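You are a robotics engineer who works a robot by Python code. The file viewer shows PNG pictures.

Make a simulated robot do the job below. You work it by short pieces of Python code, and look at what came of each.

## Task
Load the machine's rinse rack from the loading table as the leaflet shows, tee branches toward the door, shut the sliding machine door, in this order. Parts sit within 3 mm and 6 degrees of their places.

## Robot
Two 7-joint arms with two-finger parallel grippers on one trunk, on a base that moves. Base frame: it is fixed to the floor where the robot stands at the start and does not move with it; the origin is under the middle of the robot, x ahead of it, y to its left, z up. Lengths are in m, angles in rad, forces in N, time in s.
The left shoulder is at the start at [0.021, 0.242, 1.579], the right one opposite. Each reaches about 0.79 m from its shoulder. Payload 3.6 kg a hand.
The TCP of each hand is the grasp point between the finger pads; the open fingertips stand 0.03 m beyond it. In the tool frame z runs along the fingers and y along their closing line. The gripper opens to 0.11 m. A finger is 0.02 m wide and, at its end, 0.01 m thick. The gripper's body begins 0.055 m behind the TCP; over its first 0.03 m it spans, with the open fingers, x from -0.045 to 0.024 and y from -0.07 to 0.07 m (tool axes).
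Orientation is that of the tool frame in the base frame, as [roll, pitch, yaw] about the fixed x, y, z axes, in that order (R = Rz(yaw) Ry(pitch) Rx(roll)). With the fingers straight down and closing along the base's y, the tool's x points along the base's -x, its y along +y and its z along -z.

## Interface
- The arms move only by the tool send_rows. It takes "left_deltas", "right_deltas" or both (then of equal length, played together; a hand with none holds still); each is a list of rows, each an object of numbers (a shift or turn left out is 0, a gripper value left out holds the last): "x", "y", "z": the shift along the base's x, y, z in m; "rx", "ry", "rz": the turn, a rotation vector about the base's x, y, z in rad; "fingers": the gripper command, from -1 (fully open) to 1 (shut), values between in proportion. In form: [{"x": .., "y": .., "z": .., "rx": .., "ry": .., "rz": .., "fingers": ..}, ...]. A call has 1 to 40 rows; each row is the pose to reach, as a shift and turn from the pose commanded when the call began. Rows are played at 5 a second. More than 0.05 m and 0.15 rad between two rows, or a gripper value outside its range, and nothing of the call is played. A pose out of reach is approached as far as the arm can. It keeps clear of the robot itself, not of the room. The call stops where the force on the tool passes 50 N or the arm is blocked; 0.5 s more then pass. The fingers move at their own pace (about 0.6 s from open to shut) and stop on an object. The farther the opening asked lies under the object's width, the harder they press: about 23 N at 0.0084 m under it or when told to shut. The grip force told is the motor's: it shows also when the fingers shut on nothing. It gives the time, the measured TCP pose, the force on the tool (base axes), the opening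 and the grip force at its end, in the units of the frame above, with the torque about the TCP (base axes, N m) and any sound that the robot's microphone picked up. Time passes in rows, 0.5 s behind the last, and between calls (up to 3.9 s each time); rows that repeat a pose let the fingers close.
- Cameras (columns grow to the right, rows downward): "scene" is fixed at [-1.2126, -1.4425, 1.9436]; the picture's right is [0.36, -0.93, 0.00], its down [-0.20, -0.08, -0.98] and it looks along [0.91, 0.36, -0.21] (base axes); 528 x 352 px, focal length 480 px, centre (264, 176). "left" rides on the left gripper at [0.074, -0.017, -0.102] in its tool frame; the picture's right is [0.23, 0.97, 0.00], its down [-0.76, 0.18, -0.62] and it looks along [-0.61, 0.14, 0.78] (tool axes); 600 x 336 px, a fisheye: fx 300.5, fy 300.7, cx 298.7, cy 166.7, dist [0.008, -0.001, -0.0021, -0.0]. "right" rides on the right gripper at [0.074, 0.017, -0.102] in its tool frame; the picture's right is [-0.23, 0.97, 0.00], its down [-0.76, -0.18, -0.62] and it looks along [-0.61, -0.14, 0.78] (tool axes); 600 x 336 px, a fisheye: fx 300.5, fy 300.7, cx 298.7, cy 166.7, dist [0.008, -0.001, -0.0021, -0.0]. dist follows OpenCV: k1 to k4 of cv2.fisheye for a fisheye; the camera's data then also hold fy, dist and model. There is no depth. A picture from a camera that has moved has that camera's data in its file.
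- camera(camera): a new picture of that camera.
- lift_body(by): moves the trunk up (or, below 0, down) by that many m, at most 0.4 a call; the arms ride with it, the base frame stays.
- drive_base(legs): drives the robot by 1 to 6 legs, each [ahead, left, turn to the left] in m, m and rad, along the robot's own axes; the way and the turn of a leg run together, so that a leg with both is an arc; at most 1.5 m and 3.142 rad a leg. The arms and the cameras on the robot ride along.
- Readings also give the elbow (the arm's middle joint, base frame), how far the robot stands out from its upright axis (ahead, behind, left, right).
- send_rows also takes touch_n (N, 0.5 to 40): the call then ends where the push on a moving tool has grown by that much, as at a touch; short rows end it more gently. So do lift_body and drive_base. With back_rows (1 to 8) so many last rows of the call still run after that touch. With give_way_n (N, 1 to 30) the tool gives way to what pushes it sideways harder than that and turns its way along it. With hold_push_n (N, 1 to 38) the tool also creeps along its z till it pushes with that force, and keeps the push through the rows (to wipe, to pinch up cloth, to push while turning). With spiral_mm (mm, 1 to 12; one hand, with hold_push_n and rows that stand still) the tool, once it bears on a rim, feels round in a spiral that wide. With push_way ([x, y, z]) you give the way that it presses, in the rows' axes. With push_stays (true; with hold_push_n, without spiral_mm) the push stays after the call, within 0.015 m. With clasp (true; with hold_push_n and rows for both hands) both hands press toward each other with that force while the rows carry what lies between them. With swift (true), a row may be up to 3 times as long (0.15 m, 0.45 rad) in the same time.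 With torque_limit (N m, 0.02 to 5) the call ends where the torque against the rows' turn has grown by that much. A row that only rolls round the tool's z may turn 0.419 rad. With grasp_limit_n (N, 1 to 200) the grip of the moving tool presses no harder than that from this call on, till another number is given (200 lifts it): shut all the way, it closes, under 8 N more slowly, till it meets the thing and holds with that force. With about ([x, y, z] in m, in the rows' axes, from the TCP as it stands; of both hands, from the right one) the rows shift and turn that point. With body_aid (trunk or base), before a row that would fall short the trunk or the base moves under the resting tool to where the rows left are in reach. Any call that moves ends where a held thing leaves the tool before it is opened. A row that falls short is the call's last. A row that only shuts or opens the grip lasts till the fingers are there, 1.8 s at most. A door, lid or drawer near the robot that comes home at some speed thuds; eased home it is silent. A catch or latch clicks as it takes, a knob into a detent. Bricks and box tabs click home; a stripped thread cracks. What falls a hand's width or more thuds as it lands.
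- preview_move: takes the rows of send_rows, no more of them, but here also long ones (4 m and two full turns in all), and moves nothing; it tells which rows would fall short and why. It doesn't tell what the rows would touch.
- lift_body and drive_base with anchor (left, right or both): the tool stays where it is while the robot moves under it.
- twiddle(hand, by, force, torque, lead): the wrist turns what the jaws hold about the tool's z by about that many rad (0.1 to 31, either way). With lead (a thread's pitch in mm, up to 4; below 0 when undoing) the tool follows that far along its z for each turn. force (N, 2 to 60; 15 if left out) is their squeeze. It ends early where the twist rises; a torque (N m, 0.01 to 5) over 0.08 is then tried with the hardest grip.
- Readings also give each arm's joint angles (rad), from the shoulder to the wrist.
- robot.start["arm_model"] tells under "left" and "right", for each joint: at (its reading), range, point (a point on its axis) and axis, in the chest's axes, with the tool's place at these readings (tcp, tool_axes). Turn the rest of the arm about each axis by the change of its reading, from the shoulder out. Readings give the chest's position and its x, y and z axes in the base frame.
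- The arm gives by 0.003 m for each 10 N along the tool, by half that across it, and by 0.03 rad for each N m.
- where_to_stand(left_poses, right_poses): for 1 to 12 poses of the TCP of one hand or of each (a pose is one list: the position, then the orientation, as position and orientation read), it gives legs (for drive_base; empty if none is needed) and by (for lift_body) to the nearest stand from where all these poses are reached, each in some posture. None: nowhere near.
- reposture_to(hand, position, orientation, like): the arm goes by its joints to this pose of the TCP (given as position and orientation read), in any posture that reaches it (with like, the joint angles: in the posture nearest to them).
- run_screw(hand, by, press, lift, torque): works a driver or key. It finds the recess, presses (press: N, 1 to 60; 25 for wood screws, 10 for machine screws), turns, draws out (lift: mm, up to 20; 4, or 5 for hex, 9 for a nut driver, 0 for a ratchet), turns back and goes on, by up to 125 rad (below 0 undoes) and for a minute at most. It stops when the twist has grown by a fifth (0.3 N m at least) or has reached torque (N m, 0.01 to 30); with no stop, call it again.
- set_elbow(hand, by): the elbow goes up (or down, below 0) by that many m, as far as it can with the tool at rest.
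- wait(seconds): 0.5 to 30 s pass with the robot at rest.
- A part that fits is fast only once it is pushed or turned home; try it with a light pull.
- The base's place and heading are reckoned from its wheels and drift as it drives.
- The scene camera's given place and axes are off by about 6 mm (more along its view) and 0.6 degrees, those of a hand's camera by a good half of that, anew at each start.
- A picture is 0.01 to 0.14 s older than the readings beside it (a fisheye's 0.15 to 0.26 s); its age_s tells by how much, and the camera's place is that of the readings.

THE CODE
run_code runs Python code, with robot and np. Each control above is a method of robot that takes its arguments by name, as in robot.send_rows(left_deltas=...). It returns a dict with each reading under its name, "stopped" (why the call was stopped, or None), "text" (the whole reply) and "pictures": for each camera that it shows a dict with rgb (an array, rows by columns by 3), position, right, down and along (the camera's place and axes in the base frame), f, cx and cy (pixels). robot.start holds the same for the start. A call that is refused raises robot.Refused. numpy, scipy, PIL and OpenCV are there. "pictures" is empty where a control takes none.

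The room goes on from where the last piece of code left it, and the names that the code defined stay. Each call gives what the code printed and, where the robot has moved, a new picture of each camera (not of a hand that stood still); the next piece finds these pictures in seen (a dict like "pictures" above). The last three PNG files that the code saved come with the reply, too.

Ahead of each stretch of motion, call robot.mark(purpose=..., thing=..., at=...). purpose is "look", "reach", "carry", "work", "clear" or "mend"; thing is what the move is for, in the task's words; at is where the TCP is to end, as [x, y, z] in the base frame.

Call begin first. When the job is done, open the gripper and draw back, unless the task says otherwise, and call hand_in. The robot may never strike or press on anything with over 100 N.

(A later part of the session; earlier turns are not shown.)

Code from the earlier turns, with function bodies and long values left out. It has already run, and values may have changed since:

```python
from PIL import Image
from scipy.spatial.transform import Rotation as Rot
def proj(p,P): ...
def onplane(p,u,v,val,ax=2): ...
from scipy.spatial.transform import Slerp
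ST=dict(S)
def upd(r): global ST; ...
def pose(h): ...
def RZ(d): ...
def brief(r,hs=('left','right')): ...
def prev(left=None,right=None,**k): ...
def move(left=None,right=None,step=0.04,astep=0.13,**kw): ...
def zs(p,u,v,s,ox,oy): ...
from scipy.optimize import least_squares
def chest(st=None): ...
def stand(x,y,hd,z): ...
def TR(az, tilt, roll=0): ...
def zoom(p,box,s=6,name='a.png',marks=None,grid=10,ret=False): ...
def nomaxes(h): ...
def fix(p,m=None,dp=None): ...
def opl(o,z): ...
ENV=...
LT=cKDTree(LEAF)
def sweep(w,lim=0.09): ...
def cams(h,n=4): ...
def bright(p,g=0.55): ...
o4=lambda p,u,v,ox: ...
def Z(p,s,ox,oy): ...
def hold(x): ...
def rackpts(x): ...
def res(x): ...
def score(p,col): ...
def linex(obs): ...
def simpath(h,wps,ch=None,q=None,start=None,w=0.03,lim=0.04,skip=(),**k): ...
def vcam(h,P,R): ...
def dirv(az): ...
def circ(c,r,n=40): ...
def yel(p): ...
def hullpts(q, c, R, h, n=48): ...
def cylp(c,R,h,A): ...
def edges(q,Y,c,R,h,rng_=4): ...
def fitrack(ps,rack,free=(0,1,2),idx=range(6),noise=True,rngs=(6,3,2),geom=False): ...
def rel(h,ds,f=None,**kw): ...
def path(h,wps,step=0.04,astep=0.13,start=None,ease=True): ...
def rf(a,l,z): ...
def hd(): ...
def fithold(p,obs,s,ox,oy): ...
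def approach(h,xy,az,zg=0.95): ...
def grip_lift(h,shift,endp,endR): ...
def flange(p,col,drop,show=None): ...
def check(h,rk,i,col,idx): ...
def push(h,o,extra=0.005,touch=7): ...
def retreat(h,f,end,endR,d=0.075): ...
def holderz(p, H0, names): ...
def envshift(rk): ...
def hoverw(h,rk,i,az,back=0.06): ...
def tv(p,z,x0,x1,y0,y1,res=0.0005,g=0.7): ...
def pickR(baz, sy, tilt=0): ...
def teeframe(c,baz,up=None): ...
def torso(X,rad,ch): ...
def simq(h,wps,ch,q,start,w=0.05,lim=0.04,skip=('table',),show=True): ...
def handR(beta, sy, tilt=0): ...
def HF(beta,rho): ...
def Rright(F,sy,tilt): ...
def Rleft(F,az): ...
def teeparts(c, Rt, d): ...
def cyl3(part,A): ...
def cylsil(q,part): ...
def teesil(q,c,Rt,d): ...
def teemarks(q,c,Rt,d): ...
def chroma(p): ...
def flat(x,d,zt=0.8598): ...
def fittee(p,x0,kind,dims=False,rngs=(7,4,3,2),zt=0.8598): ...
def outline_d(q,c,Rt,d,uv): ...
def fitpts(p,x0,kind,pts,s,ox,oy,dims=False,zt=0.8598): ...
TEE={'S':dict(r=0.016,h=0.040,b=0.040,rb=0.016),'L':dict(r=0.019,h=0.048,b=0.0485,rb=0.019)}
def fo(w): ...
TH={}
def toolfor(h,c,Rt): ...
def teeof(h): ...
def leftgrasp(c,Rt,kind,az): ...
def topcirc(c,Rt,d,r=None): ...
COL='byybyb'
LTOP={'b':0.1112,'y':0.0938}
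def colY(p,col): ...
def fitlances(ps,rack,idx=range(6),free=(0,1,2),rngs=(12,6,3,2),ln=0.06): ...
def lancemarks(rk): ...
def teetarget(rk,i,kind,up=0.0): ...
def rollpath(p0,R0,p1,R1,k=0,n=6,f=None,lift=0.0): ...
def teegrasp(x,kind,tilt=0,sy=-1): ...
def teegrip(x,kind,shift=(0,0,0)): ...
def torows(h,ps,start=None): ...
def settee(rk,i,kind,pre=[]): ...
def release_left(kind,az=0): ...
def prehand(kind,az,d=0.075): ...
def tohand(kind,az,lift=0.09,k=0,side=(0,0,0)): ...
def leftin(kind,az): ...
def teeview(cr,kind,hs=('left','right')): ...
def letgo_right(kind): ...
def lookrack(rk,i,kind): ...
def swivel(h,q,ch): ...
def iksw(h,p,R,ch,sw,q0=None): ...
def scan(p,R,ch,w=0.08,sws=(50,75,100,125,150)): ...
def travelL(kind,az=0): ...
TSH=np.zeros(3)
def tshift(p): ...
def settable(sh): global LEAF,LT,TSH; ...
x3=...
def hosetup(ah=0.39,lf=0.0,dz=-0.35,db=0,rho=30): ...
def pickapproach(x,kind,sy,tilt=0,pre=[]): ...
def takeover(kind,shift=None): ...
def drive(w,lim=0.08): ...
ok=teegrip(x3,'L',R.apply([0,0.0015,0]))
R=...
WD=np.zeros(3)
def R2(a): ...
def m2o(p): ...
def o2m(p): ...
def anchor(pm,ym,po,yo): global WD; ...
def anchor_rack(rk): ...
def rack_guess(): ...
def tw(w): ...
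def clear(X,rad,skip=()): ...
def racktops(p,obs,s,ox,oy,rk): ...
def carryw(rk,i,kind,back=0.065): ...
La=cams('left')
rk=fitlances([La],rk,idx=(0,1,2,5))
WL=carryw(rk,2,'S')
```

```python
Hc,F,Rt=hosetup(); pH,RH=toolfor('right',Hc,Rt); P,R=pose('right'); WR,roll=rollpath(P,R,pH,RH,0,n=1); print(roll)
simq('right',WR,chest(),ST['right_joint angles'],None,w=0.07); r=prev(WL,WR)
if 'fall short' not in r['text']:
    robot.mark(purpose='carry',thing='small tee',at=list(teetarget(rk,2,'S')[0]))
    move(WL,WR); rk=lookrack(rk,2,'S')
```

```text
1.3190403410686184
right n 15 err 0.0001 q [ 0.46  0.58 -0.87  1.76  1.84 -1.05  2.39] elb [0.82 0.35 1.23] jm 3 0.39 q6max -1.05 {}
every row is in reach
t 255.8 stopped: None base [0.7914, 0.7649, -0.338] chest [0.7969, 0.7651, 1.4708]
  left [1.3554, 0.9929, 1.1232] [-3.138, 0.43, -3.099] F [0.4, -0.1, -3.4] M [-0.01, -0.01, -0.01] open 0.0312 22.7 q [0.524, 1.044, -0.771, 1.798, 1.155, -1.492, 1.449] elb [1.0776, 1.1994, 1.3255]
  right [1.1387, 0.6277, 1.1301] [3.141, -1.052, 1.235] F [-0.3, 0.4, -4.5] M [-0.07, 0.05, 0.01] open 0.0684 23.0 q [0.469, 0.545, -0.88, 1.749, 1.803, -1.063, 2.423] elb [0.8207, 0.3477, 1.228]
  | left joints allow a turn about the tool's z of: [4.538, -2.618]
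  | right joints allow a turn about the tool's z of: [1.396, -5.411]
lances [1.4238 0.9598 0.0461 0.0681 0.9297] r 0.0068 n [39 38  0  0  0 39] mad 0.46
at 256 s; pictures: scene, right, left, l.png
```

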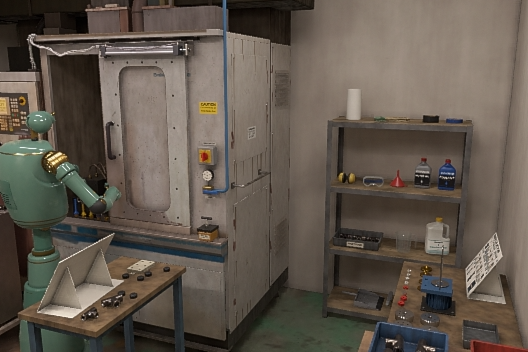

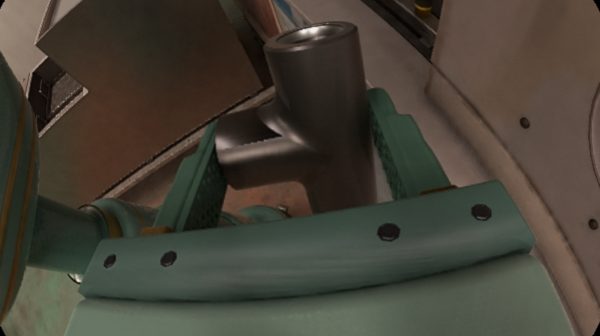

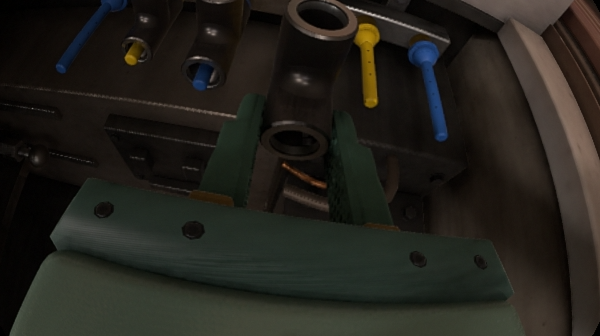

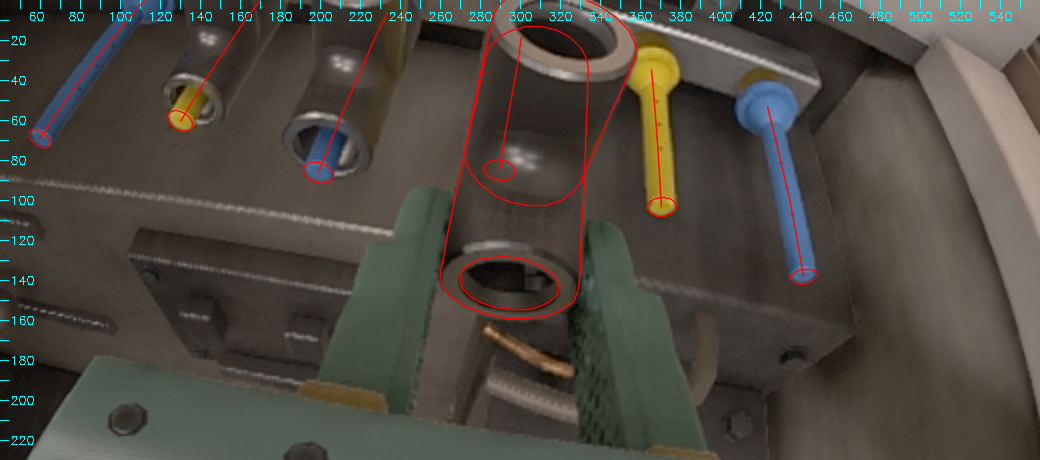

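```python
anchor_rack(rk)
settee(rk,2,'S')
Lb=cams('left'); c,Rt_=teeof('left'); q=fix(Lb); zoom(bright(q),(100,0,500,230),2,'l.png',marks=teemarks(q,c,Rt_,TEE['S']))
```

```text
drift [-0.0019  0.0039  0.0381] robot on map [0.8217 0.7303] -21.5
t 258.3 stopped: None base [0.7914, 0.7649, -0.338] chest [0.7969, 0.7651, 1.4708]
  left [1.4165, 0.9937, 1.0364] [3.14, 0.433, -3.101] F [-0.1, -0.4, -4.1] M [0.01, -0.04, -0.01] open 0.0312 22.4 q [0.585, 0.794, -0.805, 1.299, 0.99, -1.218, 1.134] elb [1.1005, 1.1352, 1.2831]
  | left joints allow a turn about the tool's z of: [4.363, -4.363]
left to go [ 0.0021  0.0004 -0.0155]
t 260.6 stopped: stopped in row 9 (left hand): the force on the tool changed by as much as was asked; the commanded pose now lies on the row's line, as far along as the tool got base [0.7914, 0.7648, -0.338] chest [0.7968, 0.765, 1.4708]
  left [1.4174, 0.9957, 1.0212] [3.138, 0.446, -3.102] F [0.9, 0.9, -3.0] M [0.01, -0.06, 0.03] open 0.0312 23.3 q [0.576, 0.77, -0.808, 1.246, 0.951, -1.159, 1.108] elb [1.0961, 1.1289, 1.2794]
  | left joints allow a turn about the tool's z of: [4.363, -4.189]
  | stopped in row 9 (left hand): the force on the tool changed by as much as was asked; the commanded pose now lies on the row's line, as far along as the tool got
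seat error [-0.0012  0.0016  0.0003]
at 261 s; pictures: scene, left, l.png
```

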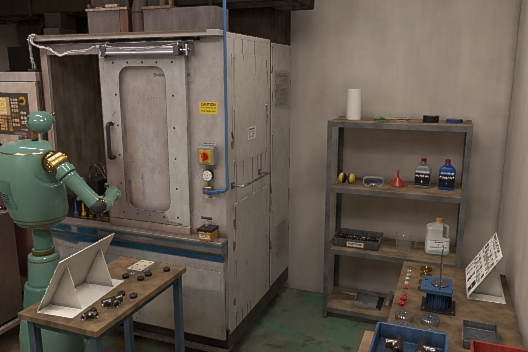

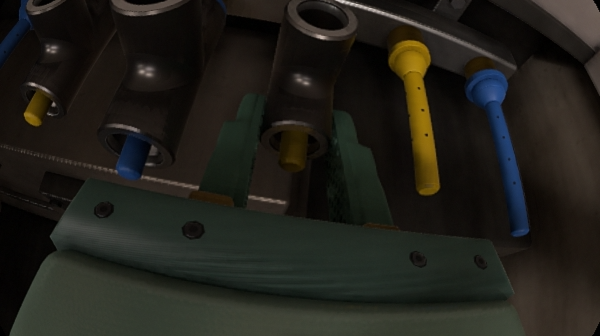

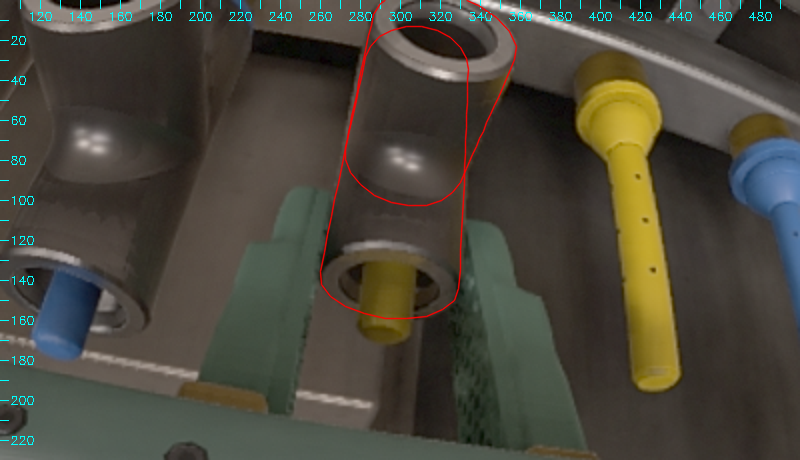

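```python
DONE={2,3,4}
def left_to_handover(prevkind,kind,az):
    c,Rt_=teeof('right'); g,R,a=leftgrasp(c,Rt_,kind,az); f=fo(2*TEE[kind]['r']+0.018); y=o2m(pose('left')[0])[1]
    W=release_left(prevkind)+[(m2o([1.32,0.6*min(y,1.03)+0.4*0.72,1.17]),HF(-8+np.degrees(WD[2]),10)*TR(az*0.5,25),f),(g+0.07*a,R,f),(g,R,f,0.018)]
    simq('left',W,chest(),ST['left_joint angles'],None); r=prev(W)
    if 'fall short' in r['text']: return
    robot.mark(purpose='reach',thing='tee',at=list(g)); move(left=W)
    return teeview(teeof('right'),kind)
ps=left_to_handover('S','L',25)
```

```text
left n 23 err 0.0001 q [ 0.63  0.32 -1.04  2.04  1.11 -1.94  2.39] elb [1.1  1.   1.23] jm 3 0.29 q6max -1.2 {}
every row is in reach
t 265.9 stopped: None base [0.7914, 0.7649, -0.338] chest [0.7965, 0.7649, 1.4706]
  left [1.1619, 0.6547, 1.1653] [-2.663, 0.165, -2.885] F [0.5, -0.3, 0.4] M [-0.01, -0.01, -0.01] open 0.0553 0.1 q [0.637, 0.358, -1.03, 2.049, 1.119, -1.89, 2.368] elb [1.1015, 1.0055, 1.2325]
  | left joints allow a turn about the tool's z of: [6.283, -1.047]
at 266 s; pictures: scene, left, a.png
```

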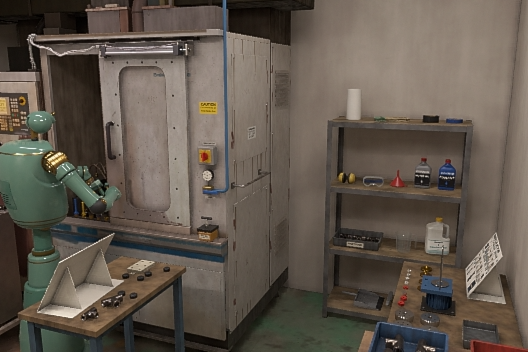

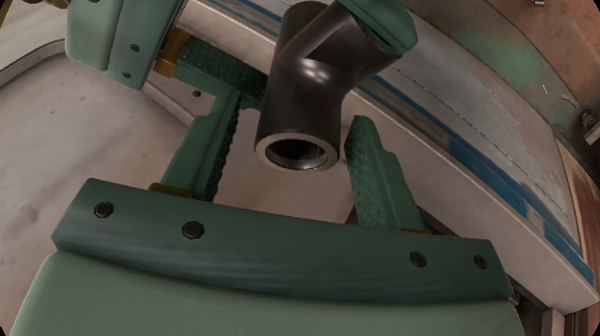

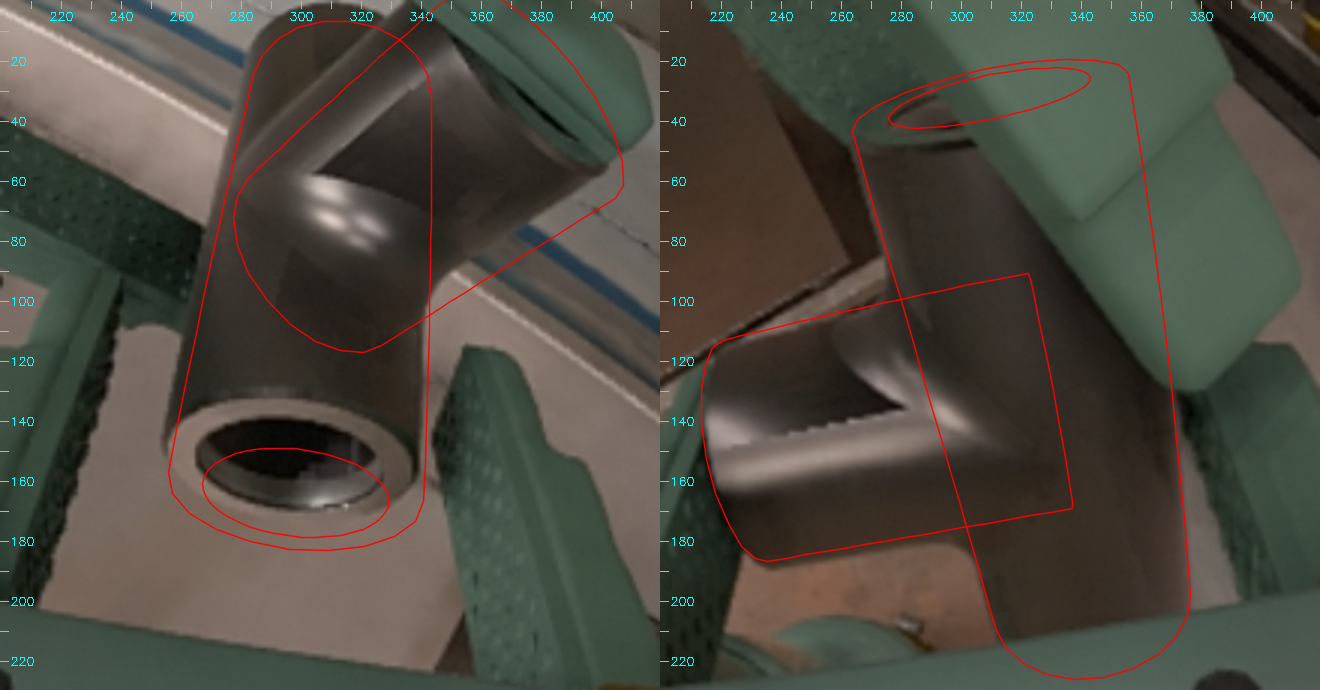

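```python
def imgshift(h,du,dv,dist=0.127):
    A=nomaxes(h); return (A[0]*du+A[1]*dv)*dist/300.5
def nominalTH(kind,az):
    Rt=RZ(180); g,R,a=leftgrasp(np.zeros(3),Rt,kind,az); o=R.inv().apply(-g); o[1]=-0.0003; return o
sh=imgshift('left',5.5,-7.5); print(sh)
if takeover('L',sh):
    TH['left']=(nominalTH('L',25),TH['left'][1]); print(TH['left'][0])
    move(right=letgo_right('L'))
    Le,Re=teeview(teeof('left'),'L')
```

```text
[0.0029 0.0017 0.002 ]
t 267.5 stopped: None base [0.7914, 0.7649, -0.338] chest [0.7965, 0.7648, 1.4706]
  left [1.1587, 0.6555, 1.1643] [-2.667, 0.166, -2.885] F [1.3, 2.8, 0.2] M [-0.01, 0.0, 0.0] open 0.0377 22.6 q [0.632, 0.354, -1.037, 2.051, 1.112, -1.894, 2.374] elb [1.0971, 1.0062, 1.2341]
  | left joints allow a turn about the tool's z of: [6.283, -1.047]
lateral 0.0002787392009413669
[ 0.012  -0.0003  0.0442] [-166.6675  -37.9471   36.4764]
[ 0.0153 -0.0003  0.0447]
t 270.2 stopped: None base [0.7914, 0.7648, -0.338] chest [0.7965, 0.7648, 1.4706]
  right [1.1191, 0.5701, 1.1638] [3.138, -1.052, 1.232] F [-0.9, 0.4, 0.2] M [-0.04, 0.04, 0.0] open 0.0885 0.0 q [0.471, 0.724, -0.812, 1.855, 1.972, -1.11, 2.403] elb [0.7948, 0.3063, 1.2563]
  | right joints allow a turn about the tool's z of: [1.396, -5.585]
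at 270 s; pictures: scene, right, left, a.png
```

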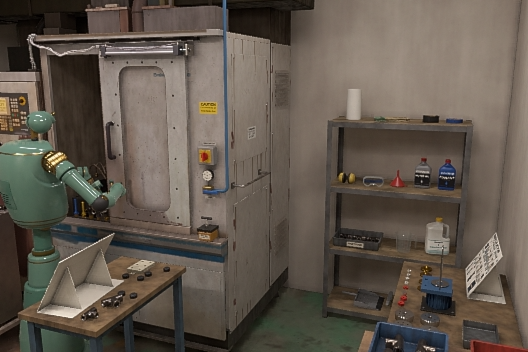

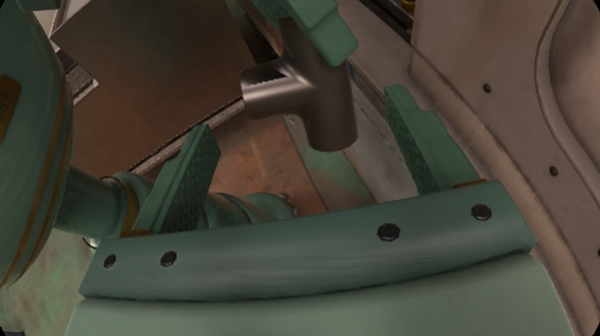

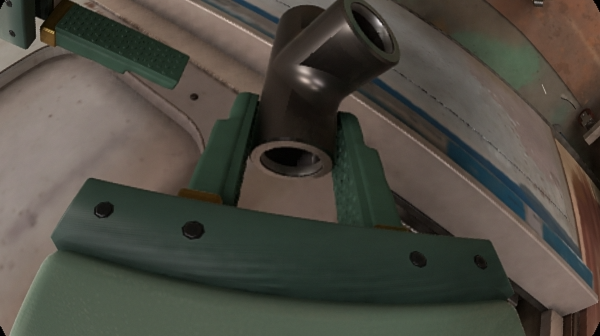

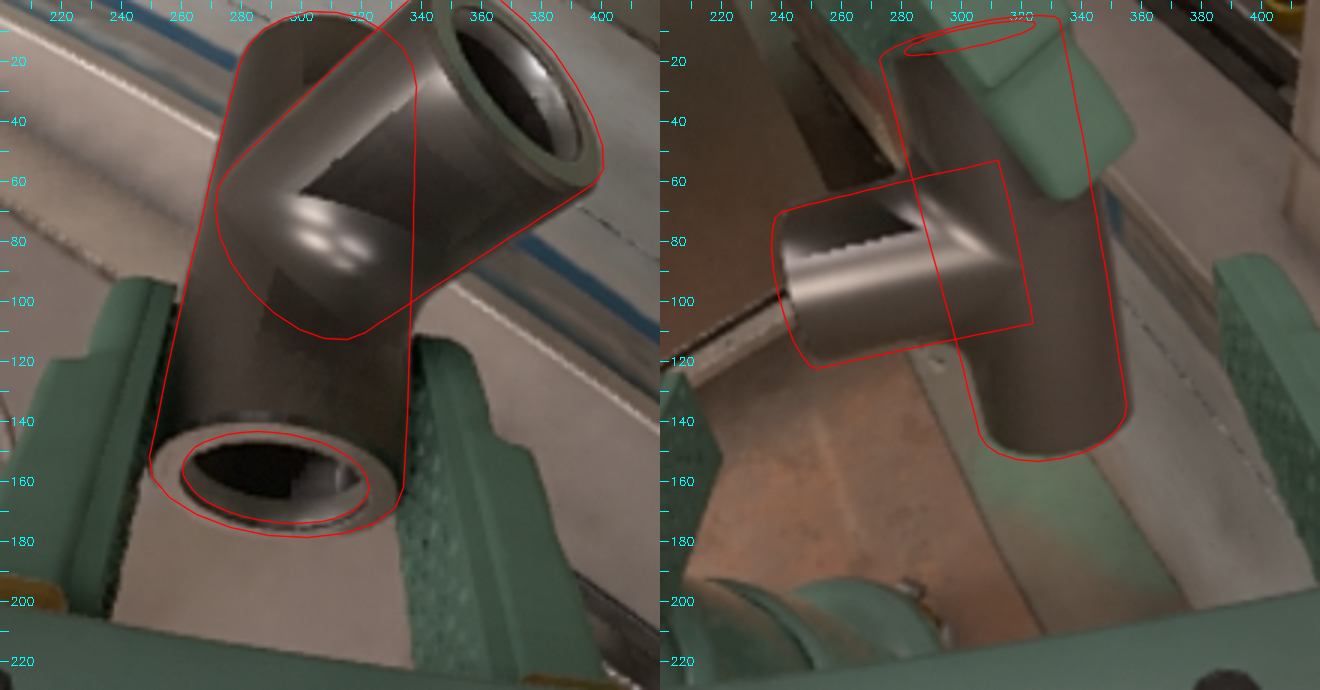

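```python
TH['left']=(TH['left'][0]+[-0.0007,0,-0.0003],TH['left'][1])
WL=carryw(rk,0,'L',0.07); P,R=pose('right')
WR,roll=rollpath(P,R,rf(0.36,-0.27,1.22),TR(hd()+65,0),0,n=3,f=fo(0.09)); print(roll)
simq('left',WL+[teetarget(rk,0,'L',0.118),teetarget(rk,0,'L')],chest(),ST['left_joint angles'],None);simq('right',WR,chest(),ST['right_joint angles'],None,w=0.09); r=prev(WL,WR)
if 'fall short' not in r['text']:
    robot.mark(purpose='carry',thing='large tee',at=list(teetarget(rk,0,'L')[0]))
    move(WL,WR); La=cams('left'); c,Rt_=teeof('left'); q=fix(La)
    zoom(bright(q),(0,0,600,230),2,'l.png',marks=lancemarks(rk)+teemarks(q,c,Rt_,TEE['L'])+[topcirc(c,Rt_,TEE['L'],0.0135)])
```

```text
-2.7081424067377533
left n 21 err 0.0001 q [ 0.49  0.94 -0.73  1.25  1.01 -1.24  1.45] elb [1.09 1.19 1.3 ] jm 3 0.28 q6max -1.24 {'wallL': (0.026, 37, 14), 'fixture': (0.035, 25, 18), 'jamb': (0.007, 37, 13)}
right n 26 err 0.0003 q [ 0.79  1.03 -0.84  2.14  2.05 -2.22  0.59] elb [0.79 0.25 1.36] jm 3 0.37 q6max -1.16 {}
every row is in reach
t 275.7 stopped: None base [0.7914, 0.7649, -0.338] chest [0.7966, 0.7653, 1.4704]
  left [1.3497, 1.0947, 1.1531] [-3.133, 0.426, -2.653] F [-0.3, -1.0, -4.9] M [0.0, -0.03, 0.0] open 0.0376 23.6 q [0.471, 1.248, -0.707, 1.805, 1.274, -1.555, 1.805] elb [1.0575, 1.2383, 1.3726]
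  right [1.04, 0.392, 1.2209] [-3.137, -0.003, -2.341] F [-0.5, 0.0, 0.1] M [-0.02, 0.03, 0.01] open 0.0897 0.1 q [0.845, 1.0, -0.894, 2.143, 2.065, -2.241, 0.646] elb [0.7952, 0.2447, 1.3536]
  | left joints allow a turn about the tool's z of: [4.712, -1.222]
  | right joints allow a turn about the tool's z of: [2.443, -4.014]
at 276 s; pictures: scene, right, left, l.png
```

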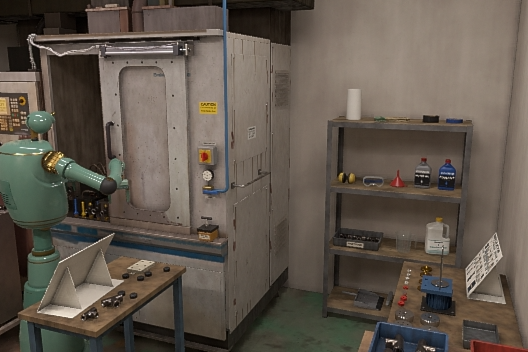

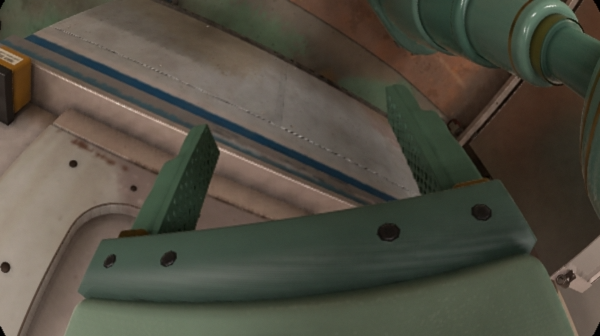

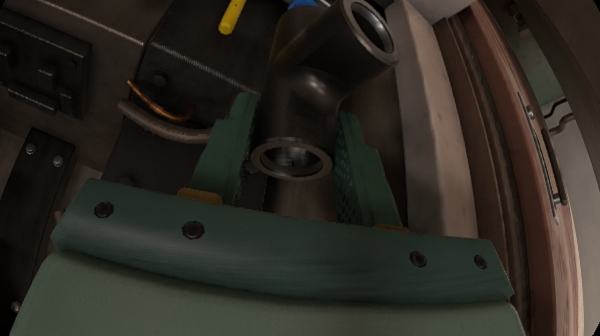

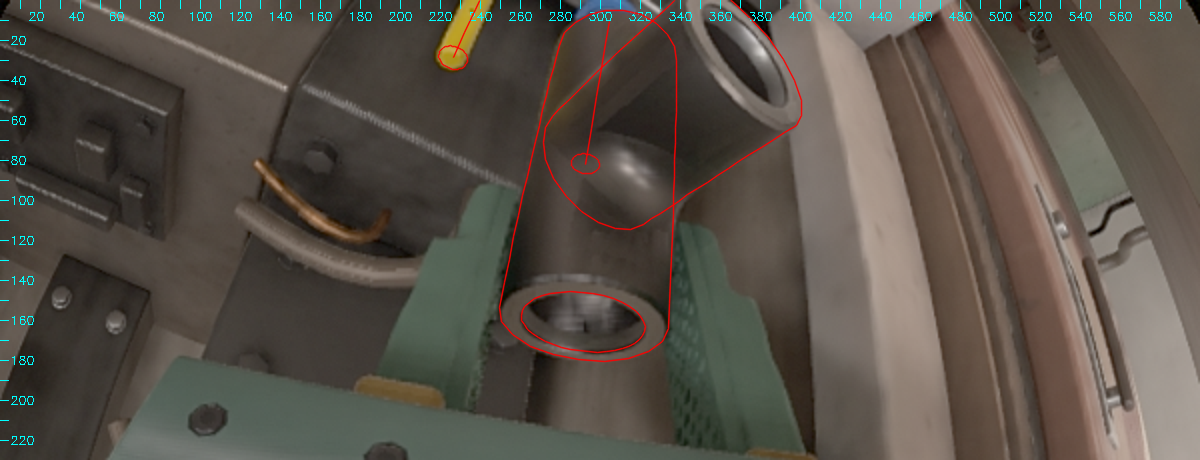

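```python
import inspect
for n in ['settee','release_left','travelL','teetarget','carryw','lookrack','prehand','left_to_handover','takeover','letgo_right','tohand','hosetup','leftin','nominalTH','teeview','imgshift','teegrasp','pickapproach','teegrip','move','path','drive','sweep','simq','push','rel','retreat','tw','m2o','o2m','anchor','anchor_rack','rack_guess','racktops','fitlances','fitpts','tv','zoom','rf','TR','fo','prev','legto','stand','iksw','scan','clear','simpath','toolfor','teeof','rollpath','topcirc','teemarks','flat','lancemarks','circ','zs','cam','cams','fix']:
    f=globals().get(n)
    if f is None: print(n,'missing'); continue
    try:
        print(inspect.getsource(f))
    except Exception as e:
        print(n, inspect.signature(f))
print(rk, DONE, WD)
brief() if False else None
print(pose('left'), pose('right'))
```

```text
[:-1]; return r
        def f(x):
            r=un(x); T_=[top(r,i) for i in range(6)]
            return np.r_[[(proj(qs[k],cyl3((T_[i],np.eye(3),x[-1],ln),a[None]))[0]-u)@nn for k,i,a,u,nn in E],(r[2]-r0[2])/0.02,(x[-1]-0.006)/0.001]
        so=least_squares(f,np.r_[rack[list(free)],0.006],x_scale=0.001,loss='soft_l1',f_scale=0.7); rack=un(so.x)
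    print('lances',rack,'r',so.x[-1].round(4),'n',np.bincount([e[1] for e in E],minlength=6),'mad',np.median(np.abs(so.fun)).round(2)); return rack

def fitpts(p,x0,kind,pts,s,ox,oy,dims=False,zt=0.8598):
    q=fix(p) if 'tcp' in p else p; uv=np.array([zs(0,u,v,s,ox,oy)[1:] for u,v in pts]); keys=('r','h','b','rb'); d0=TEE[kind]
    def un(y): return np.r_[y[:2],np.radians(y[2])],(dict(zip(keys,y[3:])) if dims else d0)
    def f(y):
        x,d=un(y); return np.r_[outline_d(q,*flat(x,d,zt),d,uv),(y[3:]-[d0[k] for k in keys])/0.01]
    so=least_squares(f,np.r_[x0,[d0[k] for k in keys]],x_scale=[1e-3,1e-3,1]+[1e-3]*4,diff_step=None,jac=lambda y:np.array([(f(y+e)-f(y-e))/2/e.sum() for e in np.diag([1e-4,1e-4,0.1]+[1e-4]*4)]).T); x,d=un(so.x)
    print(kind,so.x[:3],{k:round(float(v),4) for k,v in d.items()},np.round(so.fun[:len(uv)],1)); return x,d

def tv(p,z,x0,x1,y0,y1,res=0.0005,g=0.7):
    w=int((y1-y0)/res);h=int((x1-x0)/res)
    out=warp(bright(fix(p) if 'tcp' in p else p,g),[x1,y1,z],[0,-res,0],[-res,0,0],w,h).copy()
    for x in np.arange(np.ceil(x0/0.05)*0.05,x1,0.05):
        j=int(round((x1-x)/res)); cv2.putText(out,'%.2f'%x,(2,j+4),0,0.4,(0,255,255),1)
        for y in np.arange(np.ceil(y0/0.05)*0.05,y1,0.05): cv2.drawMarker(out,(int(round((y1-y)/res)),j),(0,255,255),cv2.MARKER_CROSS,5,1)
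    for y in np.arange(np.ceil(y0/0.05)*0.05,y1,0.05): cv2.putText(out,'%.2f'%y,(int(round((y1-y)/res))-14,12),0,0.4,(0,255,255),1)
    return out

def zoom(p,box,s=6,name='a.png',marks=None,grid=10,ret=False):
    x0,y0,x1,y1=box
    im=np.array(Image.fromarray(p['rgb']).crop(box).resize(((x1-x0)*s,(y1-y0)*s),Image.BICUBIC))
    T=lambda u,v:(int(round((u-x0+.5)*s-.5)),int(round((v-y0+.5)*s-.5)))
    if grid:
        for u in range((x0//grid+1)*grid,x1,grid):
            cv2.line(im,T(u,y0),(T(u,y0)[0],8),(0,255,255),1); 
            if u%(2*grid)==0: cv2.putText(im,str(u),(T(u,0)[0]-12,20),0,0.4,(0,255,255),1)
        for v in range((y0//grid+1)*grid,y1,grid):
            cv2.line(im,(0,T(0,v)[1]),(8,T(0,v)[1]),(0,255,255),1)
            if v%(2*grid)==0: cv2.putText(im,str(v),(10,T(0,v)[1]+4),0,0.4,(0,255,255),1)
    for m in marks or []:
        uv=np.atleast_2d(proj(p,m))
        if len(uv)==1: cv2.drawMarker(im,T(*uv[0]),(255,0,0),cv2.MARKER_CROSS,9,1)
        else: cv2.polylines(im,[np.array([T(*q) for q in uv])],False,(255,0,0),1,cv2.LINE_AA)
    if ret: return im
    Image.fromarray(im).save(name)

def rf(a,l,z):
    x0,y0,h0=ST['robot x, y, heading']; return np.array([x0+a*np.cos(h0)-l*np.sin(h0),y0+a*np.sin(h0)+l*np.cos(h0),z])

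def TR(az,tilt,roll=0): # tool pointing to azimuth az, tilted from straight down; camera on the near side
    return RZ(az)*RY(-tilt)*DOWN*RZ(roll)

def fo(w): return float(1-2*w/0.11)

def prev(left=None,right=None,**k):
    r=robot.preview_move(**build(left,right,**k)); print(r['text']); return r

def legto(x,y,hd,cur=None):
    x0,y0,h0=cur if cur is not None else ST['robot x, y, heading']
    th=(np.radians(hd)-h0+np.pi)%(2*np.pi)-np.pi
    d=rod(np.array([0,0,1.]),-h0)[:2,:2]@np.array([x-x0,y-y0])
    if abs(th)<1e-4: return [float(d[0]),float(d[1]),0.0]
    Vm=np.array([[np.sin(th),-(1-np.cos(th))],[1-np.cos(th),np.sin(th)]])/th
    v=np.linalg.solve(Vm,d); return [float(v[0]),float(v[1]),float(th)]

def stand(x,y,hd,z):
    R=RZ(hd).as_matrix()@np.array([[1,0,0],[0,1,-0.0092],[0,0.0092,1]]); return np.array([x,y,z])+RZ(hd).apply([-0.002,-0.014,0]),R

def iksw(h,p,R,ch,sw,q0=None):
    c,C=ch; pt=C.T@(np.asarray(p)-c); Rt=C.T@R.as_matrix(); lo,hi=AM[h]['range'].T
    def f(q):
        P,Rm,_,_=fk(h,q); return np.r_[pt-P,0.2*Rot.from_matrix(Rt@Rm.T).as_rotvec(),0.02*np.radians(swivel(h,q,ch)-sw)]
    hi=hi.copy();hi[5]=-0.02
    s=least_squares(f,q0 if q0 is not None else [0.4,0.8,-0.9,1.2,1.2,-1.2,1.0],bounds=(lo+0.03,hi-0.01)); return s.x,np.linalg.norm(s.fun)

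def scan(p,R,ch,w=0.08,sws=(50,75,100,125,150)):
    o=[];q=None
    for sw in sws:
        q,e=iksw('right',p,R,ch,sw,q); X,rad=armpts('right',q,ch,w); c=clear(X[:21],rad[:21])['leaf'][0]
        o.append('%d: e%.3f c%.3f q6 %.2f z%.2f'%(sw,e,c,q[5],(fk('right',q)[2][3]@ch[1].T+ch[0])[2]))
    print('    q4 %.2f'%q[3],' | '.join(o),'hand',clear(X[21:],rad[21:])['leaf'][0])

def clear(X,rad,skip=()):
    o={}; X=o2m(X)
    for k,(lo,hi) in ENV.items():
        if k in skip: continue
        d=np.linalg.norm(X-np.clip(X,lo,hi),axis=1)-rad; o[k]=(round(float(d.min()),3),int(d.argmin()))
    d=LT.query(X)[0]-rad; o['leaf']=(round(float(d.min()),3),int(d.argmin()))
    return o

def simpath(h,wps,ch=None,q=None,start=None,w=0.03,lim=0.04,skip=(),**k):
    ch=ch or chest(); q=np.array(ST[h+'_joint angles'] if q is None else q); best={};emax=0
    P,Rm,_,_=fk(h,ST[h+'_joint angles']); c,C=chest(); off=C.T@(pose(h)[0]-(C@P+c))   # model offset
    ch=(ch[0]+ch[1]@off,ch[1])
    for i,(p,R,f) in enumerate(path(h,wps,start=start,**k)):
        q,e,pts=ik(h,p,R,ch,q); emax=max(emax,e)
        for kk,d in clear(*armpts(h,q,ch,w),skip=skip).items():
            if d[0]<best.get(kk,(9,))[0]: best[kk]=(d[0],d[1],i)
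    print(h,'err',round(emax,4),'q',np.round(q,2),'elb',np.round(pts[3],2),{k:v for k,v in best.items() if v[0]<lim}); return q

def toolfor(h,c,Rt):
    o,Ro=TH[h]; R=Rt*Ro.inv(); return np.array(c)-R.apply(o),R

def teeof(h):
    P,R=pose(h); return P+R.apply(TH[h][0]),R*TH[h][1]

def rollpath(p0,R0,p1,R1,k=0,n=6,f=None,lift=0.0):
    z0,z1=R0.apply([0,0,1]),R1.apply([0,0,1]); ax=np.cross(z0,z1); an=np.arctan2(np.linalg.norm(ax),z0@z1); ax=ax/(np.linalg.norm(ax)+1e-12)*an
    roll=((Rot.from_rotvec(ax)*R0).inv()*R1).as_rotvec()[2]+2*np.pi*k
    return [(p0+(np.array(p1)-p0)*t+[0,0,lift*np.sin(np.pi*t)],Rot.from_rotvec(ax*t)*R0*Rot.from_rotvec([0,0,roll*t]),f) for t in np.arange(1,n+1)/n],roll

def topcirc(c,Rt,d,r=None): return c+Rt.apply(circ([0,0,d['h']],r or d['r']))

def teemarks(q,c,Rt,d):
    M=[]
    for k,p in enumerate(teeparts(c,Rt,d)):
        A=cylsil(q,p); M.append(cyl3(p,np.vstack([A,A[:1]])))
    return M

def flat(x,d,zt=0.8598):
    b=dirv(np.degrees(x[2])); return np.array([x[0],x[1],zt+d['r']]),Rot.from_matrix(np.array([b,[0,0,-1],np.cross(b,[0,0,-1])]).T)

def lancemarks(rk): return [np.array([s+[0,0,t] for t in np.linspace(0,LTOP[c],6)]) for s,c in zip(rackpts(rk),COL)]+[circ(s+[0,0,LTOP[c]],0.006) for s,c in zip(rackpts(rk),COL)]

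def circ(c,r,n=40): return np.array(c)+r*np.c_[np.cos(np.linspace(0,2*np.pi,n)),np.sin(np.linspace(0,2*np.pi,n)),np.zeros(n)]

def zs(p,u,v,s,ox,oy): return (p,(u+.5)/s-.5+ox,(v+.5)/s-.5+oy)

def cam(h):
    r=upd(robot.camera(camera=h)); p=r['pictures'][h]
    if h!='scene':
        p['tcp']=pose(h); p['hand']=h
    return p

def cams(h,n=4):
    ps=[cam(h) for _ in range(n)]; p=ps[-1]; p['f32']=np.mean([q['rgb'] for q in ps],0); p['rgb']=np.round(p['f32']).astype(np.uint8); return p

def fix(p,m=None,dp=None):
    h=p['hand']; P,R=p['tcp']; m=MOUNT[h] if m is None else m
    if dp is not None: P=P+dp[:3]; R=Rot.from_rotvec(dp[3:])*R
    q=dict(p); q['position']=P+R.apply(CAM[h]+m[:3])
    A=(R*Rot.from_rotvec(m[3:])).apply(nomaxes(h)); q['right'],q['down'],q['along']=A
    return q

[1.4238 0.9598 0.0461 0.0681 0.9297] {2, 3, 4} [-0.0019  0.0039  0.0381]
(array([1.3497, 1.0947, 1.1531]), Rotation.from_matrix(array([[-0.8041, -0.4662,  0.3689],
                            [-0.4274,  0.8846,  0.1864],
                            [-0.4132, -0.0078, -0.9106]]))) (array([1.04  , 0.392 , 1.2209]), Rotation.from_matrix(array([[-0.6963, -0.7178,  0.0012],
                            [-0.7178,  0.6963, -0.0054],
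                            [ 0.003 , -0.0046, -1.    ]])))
at 276 s; pictures: none, as the robot has not moved
```

```python
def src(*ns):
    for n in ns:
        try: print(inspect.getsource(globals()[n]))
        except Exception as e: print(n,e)
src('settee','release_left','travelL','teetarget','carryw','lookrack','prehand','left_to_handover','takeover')
```

```text
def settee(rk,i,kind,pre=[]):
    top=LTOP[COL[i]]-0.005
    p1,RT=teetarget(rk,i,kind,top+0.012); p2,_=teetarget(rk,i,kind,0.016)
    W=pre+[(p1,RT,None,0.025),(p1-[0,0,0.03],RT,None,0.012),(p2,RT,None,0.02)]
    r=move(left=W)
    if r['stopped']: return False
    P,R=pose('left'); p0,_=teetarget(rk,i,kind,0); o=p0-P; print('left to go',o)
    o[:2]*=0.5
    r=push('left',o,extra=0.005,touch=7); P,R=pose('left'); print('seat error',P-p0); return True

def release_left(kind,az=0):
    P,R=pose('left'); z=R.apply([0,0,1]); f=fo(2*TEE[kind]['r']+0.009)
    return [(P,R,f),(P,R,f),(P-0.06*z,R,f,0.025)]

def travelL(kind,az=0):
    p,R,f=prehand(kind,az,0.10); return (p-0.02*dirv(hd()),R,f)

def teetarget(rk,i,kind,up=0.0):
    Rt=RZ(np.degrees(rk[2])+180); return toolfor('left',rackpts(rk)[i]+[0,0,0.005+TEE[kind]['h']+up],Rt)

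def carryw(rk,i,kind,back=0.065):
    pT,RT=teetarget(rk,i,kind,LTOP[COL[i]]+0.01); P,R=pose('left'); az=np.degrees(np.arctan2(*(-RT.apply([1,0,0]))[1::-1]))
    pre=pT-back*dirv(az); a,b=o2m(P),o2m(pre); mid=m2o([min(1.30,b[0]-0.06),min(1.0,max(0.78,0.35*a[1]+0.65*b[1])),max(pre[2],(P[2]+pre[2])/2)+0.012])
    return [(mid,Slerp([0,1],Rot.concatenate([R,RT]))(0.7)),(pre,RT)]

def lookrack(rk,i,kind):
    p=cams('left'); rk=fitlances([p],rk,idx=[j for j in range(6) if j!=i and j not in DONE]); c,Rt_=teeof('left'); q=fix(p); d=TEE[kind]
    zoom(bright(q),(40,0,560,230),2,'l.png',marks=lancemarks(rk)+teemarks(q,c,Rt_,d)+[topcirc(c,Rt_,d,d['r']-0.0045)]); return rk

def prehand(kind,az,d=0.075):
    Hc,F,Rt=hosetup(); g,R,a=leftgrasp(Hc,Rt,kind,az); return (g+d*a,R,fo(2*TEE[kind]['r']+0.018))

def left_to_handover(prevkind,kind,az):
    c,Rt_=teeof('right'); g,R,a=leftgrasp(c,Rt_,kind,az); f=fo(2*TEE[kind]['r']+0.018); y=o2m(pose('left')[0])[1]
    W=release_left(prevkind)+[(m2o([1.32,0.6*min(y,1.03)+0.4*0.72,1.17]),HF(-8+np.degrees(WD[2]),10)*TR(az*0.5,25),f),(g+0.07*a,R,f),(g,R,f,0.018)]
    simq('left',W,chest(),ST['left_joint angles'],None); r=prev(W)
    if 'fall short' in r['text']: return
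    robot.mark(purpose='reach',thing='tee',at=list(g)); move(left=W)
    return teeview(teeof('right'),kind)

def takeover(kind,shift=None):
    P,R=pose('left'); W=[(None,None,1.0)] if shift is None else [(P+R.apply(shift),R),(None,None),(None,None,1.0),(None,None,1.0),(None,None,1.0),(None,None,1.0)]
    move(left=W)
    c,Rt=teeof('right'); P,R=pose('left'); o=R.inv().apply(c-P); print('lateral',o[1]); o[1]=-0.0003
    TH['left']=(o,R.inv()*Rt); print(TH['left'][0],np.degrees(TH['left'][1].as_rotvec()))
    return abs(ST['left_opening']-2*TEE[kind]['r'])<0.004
at 276 s; pictures: none, as the robot has not moved
```

```python
p0,_=teetarget(rk,0,'L',0)
robot.mark(purpose='carry',thing='large tee',at=[float(v) for v in p0])
ok=settee(rk,0,'L'); print(ok)
p=cams('left',2); q=fix(p); zoom(bright(q),(100,0,500,230),3,'l.png',marks=lancemarks(rk))
```

```text
t 278.3 stopped: None base [0.7914, 0.7648, -0.338] chest [0.7968, 0.7654, 1.4704]
  left [1.4113, 1.1288, 1.0422] [3.14, 0.43, -2.647] F [0.3, -0.5, -5.4] M [0.01, -0.01, 0.0] open 0.0376 22.9 q [0.518, 0.951, -0.731, 1.22, 1.045, -1.236, 1.414] elb [1.0823, 1.179, 1.3051]
  | left joints allow a turn about the tool's z of: [4.538, -3.84]
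left to go [-0.0002 -0.001  -0.014 ]
t 280.5 stopped: stopped in row 9 (left hand): the force on the tool changed by as much as was asked; the commanded pose now lies on the row's line, as far along as the tool got base [0.7914, 0.7649, -0.338] chest [0.7969, 0.7655, 1.4703]
  left [1.4128, 1.1274, 1.0304] [3.141, 0.428, -2.649] F [0.0, 1.1, -4.9] M [0.01, 0.0, -0.01] open 0.0376 23.3 q [0.518, 0.923, -0.735, 1.175, 1.025, -1.203, 1.393] elb [1.0831, 1.1744, 1.2986]
  | left joints allow a turn about the tool's z of: [4.538, -3.665]
  | stopped in row 9 (left hand): the force on the tool changed by as much as was asked; the commanded pose now lies on the row's line, as far along as the tool got
seat error [ 0.0017 -0.0004  0.0022]
True
at 281 s; pictures: scene, left, l.png
```

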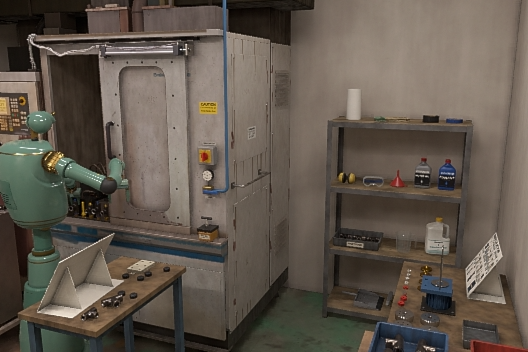

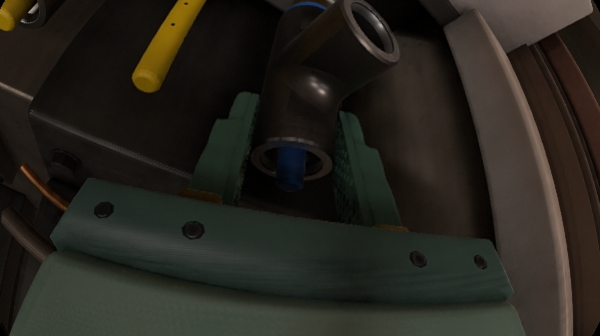

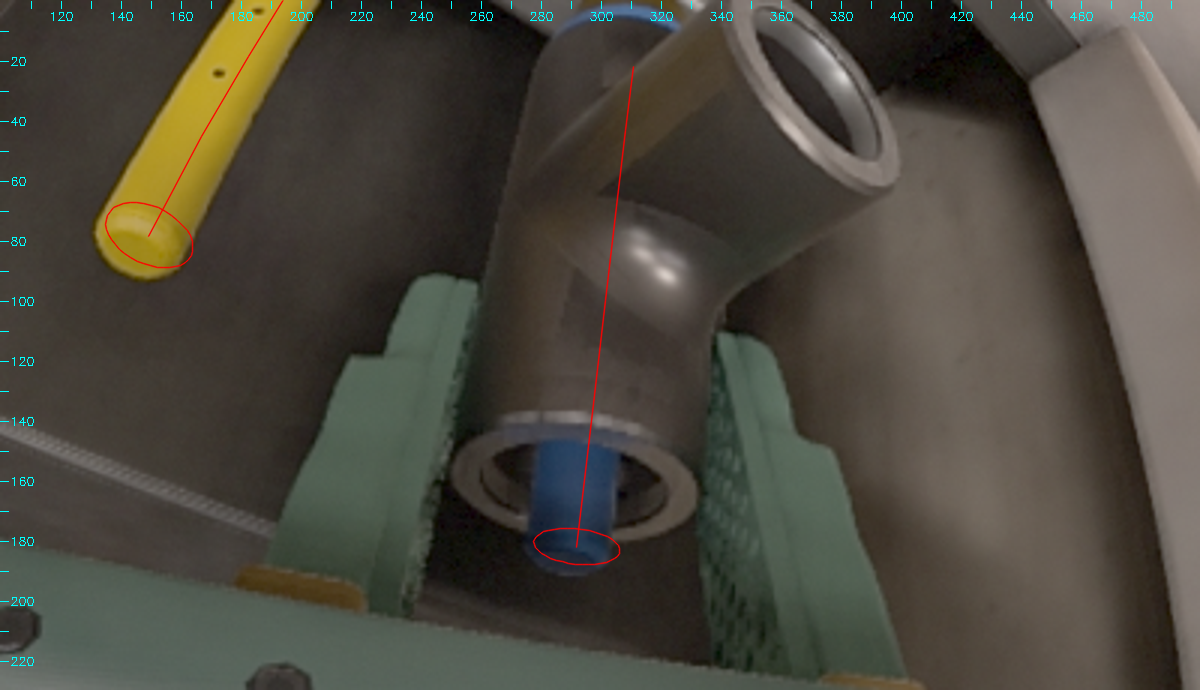

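```python
DONE.add(0)
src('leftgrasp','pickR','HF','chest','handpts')
print(o2m(pose('left')[0]))
for az in (-22,):
    p,R,f=travelL('L',az); print(p,o2m(p),R.as_euler('xyz'),f, RZ(-hd()).apply(p-rf(0,0,0)))
f=fo(2*TEE['L']['r']+0.018)
tl=(rf(0.36,0.17,1.26),TR(hd()-10,25),f)
W=release_left('L')+[(m2o([1.33,0.985,1.15]),TR(18+np.degrees(WD[2]),25),f),tl]
qL,_,_,_=simq('left',W,chest(),ST['left_joint angles'],None); r=prev(W)
keep=ST['left_joint angles']; ST['left_joint angles']=list(qL)
ROUT=[(0.20,0.75,-20),(-0.09,0.36,5),(-0.07,-0.18,35),(0.22,-0.45,80)]
sweep(tw(ROUT)); ST['left_joint angles']=keep
```

```text
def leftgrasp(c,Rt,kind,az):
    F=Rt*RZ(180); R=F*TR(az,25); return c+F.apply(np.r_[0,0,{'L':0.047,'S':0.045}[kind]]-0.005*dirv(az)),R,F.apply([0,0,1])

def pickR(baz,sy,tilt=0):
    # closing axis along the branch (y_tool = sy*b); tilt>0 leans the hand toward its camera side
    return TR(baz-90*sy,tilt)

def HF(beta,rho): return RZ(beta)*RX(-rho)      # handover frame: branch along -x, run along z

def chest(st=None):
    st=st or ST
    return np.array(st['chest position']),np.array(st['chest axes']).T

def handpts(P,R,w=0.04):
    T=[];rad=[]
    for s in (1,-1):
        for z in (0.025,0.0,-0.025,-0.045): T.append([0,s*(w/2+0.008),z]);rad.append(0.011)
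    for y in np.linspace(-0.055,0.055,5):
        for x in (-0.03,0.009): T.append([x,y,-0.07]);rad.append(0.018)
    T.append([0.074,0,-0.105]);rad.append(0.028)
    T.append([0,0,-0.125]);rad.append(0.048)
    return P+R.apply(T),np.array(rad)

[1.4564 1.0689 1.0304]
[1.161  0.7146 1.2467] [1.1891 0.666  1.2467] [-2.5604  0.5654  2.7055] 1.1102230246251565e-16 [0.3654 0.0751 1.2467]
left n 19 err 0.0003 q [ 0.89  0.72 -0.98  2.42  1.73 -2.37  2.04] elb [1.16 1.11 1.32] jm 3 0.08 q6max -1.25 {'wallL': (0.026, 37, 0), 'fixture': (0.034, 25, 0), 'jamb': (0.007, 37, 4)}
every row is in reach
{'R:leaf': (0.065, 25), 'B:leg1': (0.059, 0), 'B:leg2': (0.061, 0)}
at 281 s; pictures: scene
```

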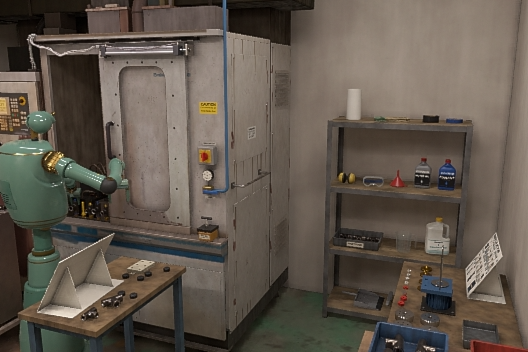

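```python
tl=travelL('L',-22)
W=release_left('L')+[(m2o([1.33,0.975,1.15]),TR(18+np.degrees(WD[2]),25),f),tl]
qL,_,_,_=simq('left',W,chest(),ST['left_joint angles'],None); r=prev(W)
keep=ST['left_joint angles']; ST['left_joint angles']=list(qL)
sweep(tw(ROUT)); ST['left_joint angles']=keep
# picks from candidate stands
T2m=np.array([0.51,0.0,np.radians(-117)]);T1m=np.array([0.373,0.018,np.radians(-91)])
def xo(xm): return np.r_[m2o(xm[:2]),xm[2]+WD[2]]
for st in [(0.24,-0.44,85),(0.16,-0.43,70),(0.05,-0.36,50),(-0.06,-0.22,30)]:
    x,y,h=tw([st])[0]; ch=stand(x,y,h,1.47); print(st)
    start=(np.r_[np.array([x,y])+RZ(h).apply([0.36,-0.27,0])[:2],1.22],TR(h+65,0))
    for xm,kind in ((T2m,'L'),(T1m,'S')):
        for sy in (1,-1):
            g,R,z,f_=teegrasp(xo(xm),kind,0,sy)
            print(kind,sy,end=' '); simq('right',[(g-0.075*z,R),(g,R)],ch,ST['right_joint angles'],start,w=0.09)
```

```text
left n 21 err 0.0003 q [ 0.61  0.66 -0.85  2.35  1.25 -1.54  1.43] elb [1.11 1.11 1.26] jm 3 0.11 q6max -1.25 {'wallL': (0.026, 37, 0), 'fixture': (0.034, 25, 0), 'jamb': (0.007, 37, 4)}
every row is in reach
{'L:handle': (0.084, 33), 'R:leaf': (0.065, 25), 'B:leg1': (0.059, 0), 'B:leg2': (0.061, 0)}
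(0.24, -0.44, 85)
L 1 right n 11 err 0.0002 q [ 0.6   0.28 -0.89  0.81  1.07 -1.34 -0.41] elb [ 0.57 -0.23  1.23] jm 3 0.48 q6max -1.34 {}
L -1 right n 28 err 0.0017 q [ 0.57  0.26 -0.8   0.81  1.01 -1.37  2.71] elb [ 0.56 -0.24  1.22] jm 6 0.05 q6max -1.37 {'torso': (0.038, 4, 27)}
S 1 right n 13 err 0.0003 q [ 0.74 -0.07 -1.04  0.43  1.03 -1.22 -0.79] elb [ 0.46 -0.2   1.25] jm 1 0.33 q6max -1.22 {'leaf': (0.037, 25, 12), 'torso': (0.009, 4, 12)}
S -1 right n 25 err 0.0003 q [ 0.75 -0.07 -1.09  0.43  1.07 -1.21  2.36] elb [ 0.46 -0.2   1.25] jm 6 0.29 q6max -1.21 {'leaf': (0.037, 21, 24), 'torso': (0.01, 4, 24)}
(0.16, -0.43, 70)
L 1 right n 12 err 0.0302 q [ 0.79  0.11 -1.14  0.48  1.21 -1.18 -0.74] elb [ 0.44 -0.23  1.28] jm 3 0.24 q6max -1.18 {'torso': (0.029, 4, 9)}
L -1 right n 26 err 0.0296 q [ 0.81  0.12 -1.22  0.48  1.27 -1.16  2.41] elb [ 0.44 -0.23  1.28] jm 3 0.25 q6max -1.16 {'torso': (0.03, 4, 23)}
S 1 right n 13 err 0.0297 q [ 0.85 -0.27 -1.26  0.08  1.24 -1.05 -1.17] elb [ 0.43 -0.24  1.26] jm 3 0.05 q6max -1.05 {'torso': (-0.01, 4, 12)}
S -1 right n 23 err 0.0299 q [ 0.85 -0.27 -1.3   0.08  1.27 -1.05  1.98] elb [ 0.43 -0.24  1.26] jm 3 0.05 q6max -1.05 {'torso': (-0.011, 4, 22)}
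(0.05, -0.36, 50)
L 1 right n 13 err 0.064 q [ 0.86  0.07 -1.42  0.52  1.37 -1.11 -0.96] elb [ 0.36 -0.25  1.28] jm 1 0.41 q6max -1.11 {'torso': (0.029, 4, 9)}
L -1 right n 24 err 0.0627 q [ 0.84  0.04 -1.28  0.48  1.24 -1.15  2.16] elb [ 0.36 -0.25  1.29] jm 3 0.27 q6max -1.15 {'torso': (0.027, 4, 21)}
S 1 right n 14 err 0.0448 q [ 0.84 -0.32 -1.32  0.08  1.23 -1.04 -1.45] elb [ 0.35 -0.27  1.26] jm 3 0.05 q6max -1.04 {'torso': (-0.019, 4, 13)}
S -1 right n 20 err 0.0449 q [ 0.84 -0.32 -1.33  0.08  1.25 -1.04  1.7 ] elb [ 0.35 -0.27  1.26] jm 3 0.05 q6max -1.04 {'torso': (-0.019, 4, 19)}
(-0.06, -0.22, 30)
L 1 right n 14 err 0.0925 q [ 0.86  0.02 -1.35  0.48  1.27 -1.13 -1.3 ] elb [ 0.26 -0.21  1.29] jm 1 0.37 q6max -1.13 {'torso': (0.026, 4, 11)}
L -1 right n 21 err 0.0923 q [ 0.86  0.02 -1.34  0.48  1.26 -1.13  1.85] elb [ 0.26 -0.21  1.29] jm 3 0.29 q6max -1.13 {'torso': (0.026, 4, 18)}
S 1 right n 16 err 0.0382 q [ 0.8  -0.12 -1.35  0.48  1.19 -1.18 -1.57] elb [ 0.21 -0.19  1.28] jm 1 0.17 q6max -1.18 {'torso': (0.001, 4, 11)}
S -1 right n 17 err 0.0382 q [ 0.8  -0.12 -1.36  0.48  1.2  -1.17  1.58] elb [ 0.21 -0.19  1.28] jm 1 0.17 q6max -1.17 {'torso': (0.001, 4, 12)}
at 281 s; pictures: scene
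```

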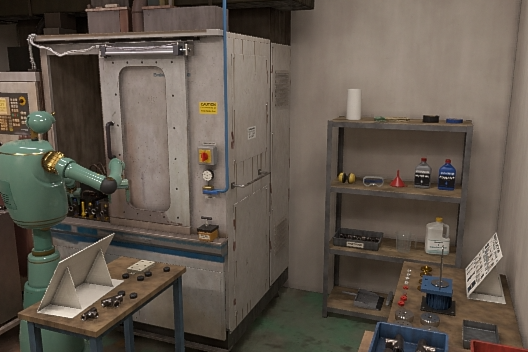

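```python
robot.mark(purpose='clear',thing='large tee',at=[float(v) for v in tl[0]])
r=move(left=W)
p=cams('left',2); Image.fromarray(bright(fix(p))['rgb']).resize((1200,672),Image.BICUBIC).save('l.png')
```

```text
t 285.7 stopped: None base [0.7914, 0.7648, -0.338] chest [0.796, 0.765, 1.4699]
  left [1.1594, 0.715, 1.2472] [-2.56, 0.57, 2.707] F [-0.2, 0.1, -0.1] M [0.02, -0.01, 0.01] open 0.0548 0.1 q [0.606, 0.712, -0.843, 2.347, 1.257, -1.466, 1.384] elb [1.1018, 1.1136, 1.2707]
  | left joints allow a turn about the tool's z of: [5.585, -1.745]
at 286 s; pictures: scene, left, l.png
```

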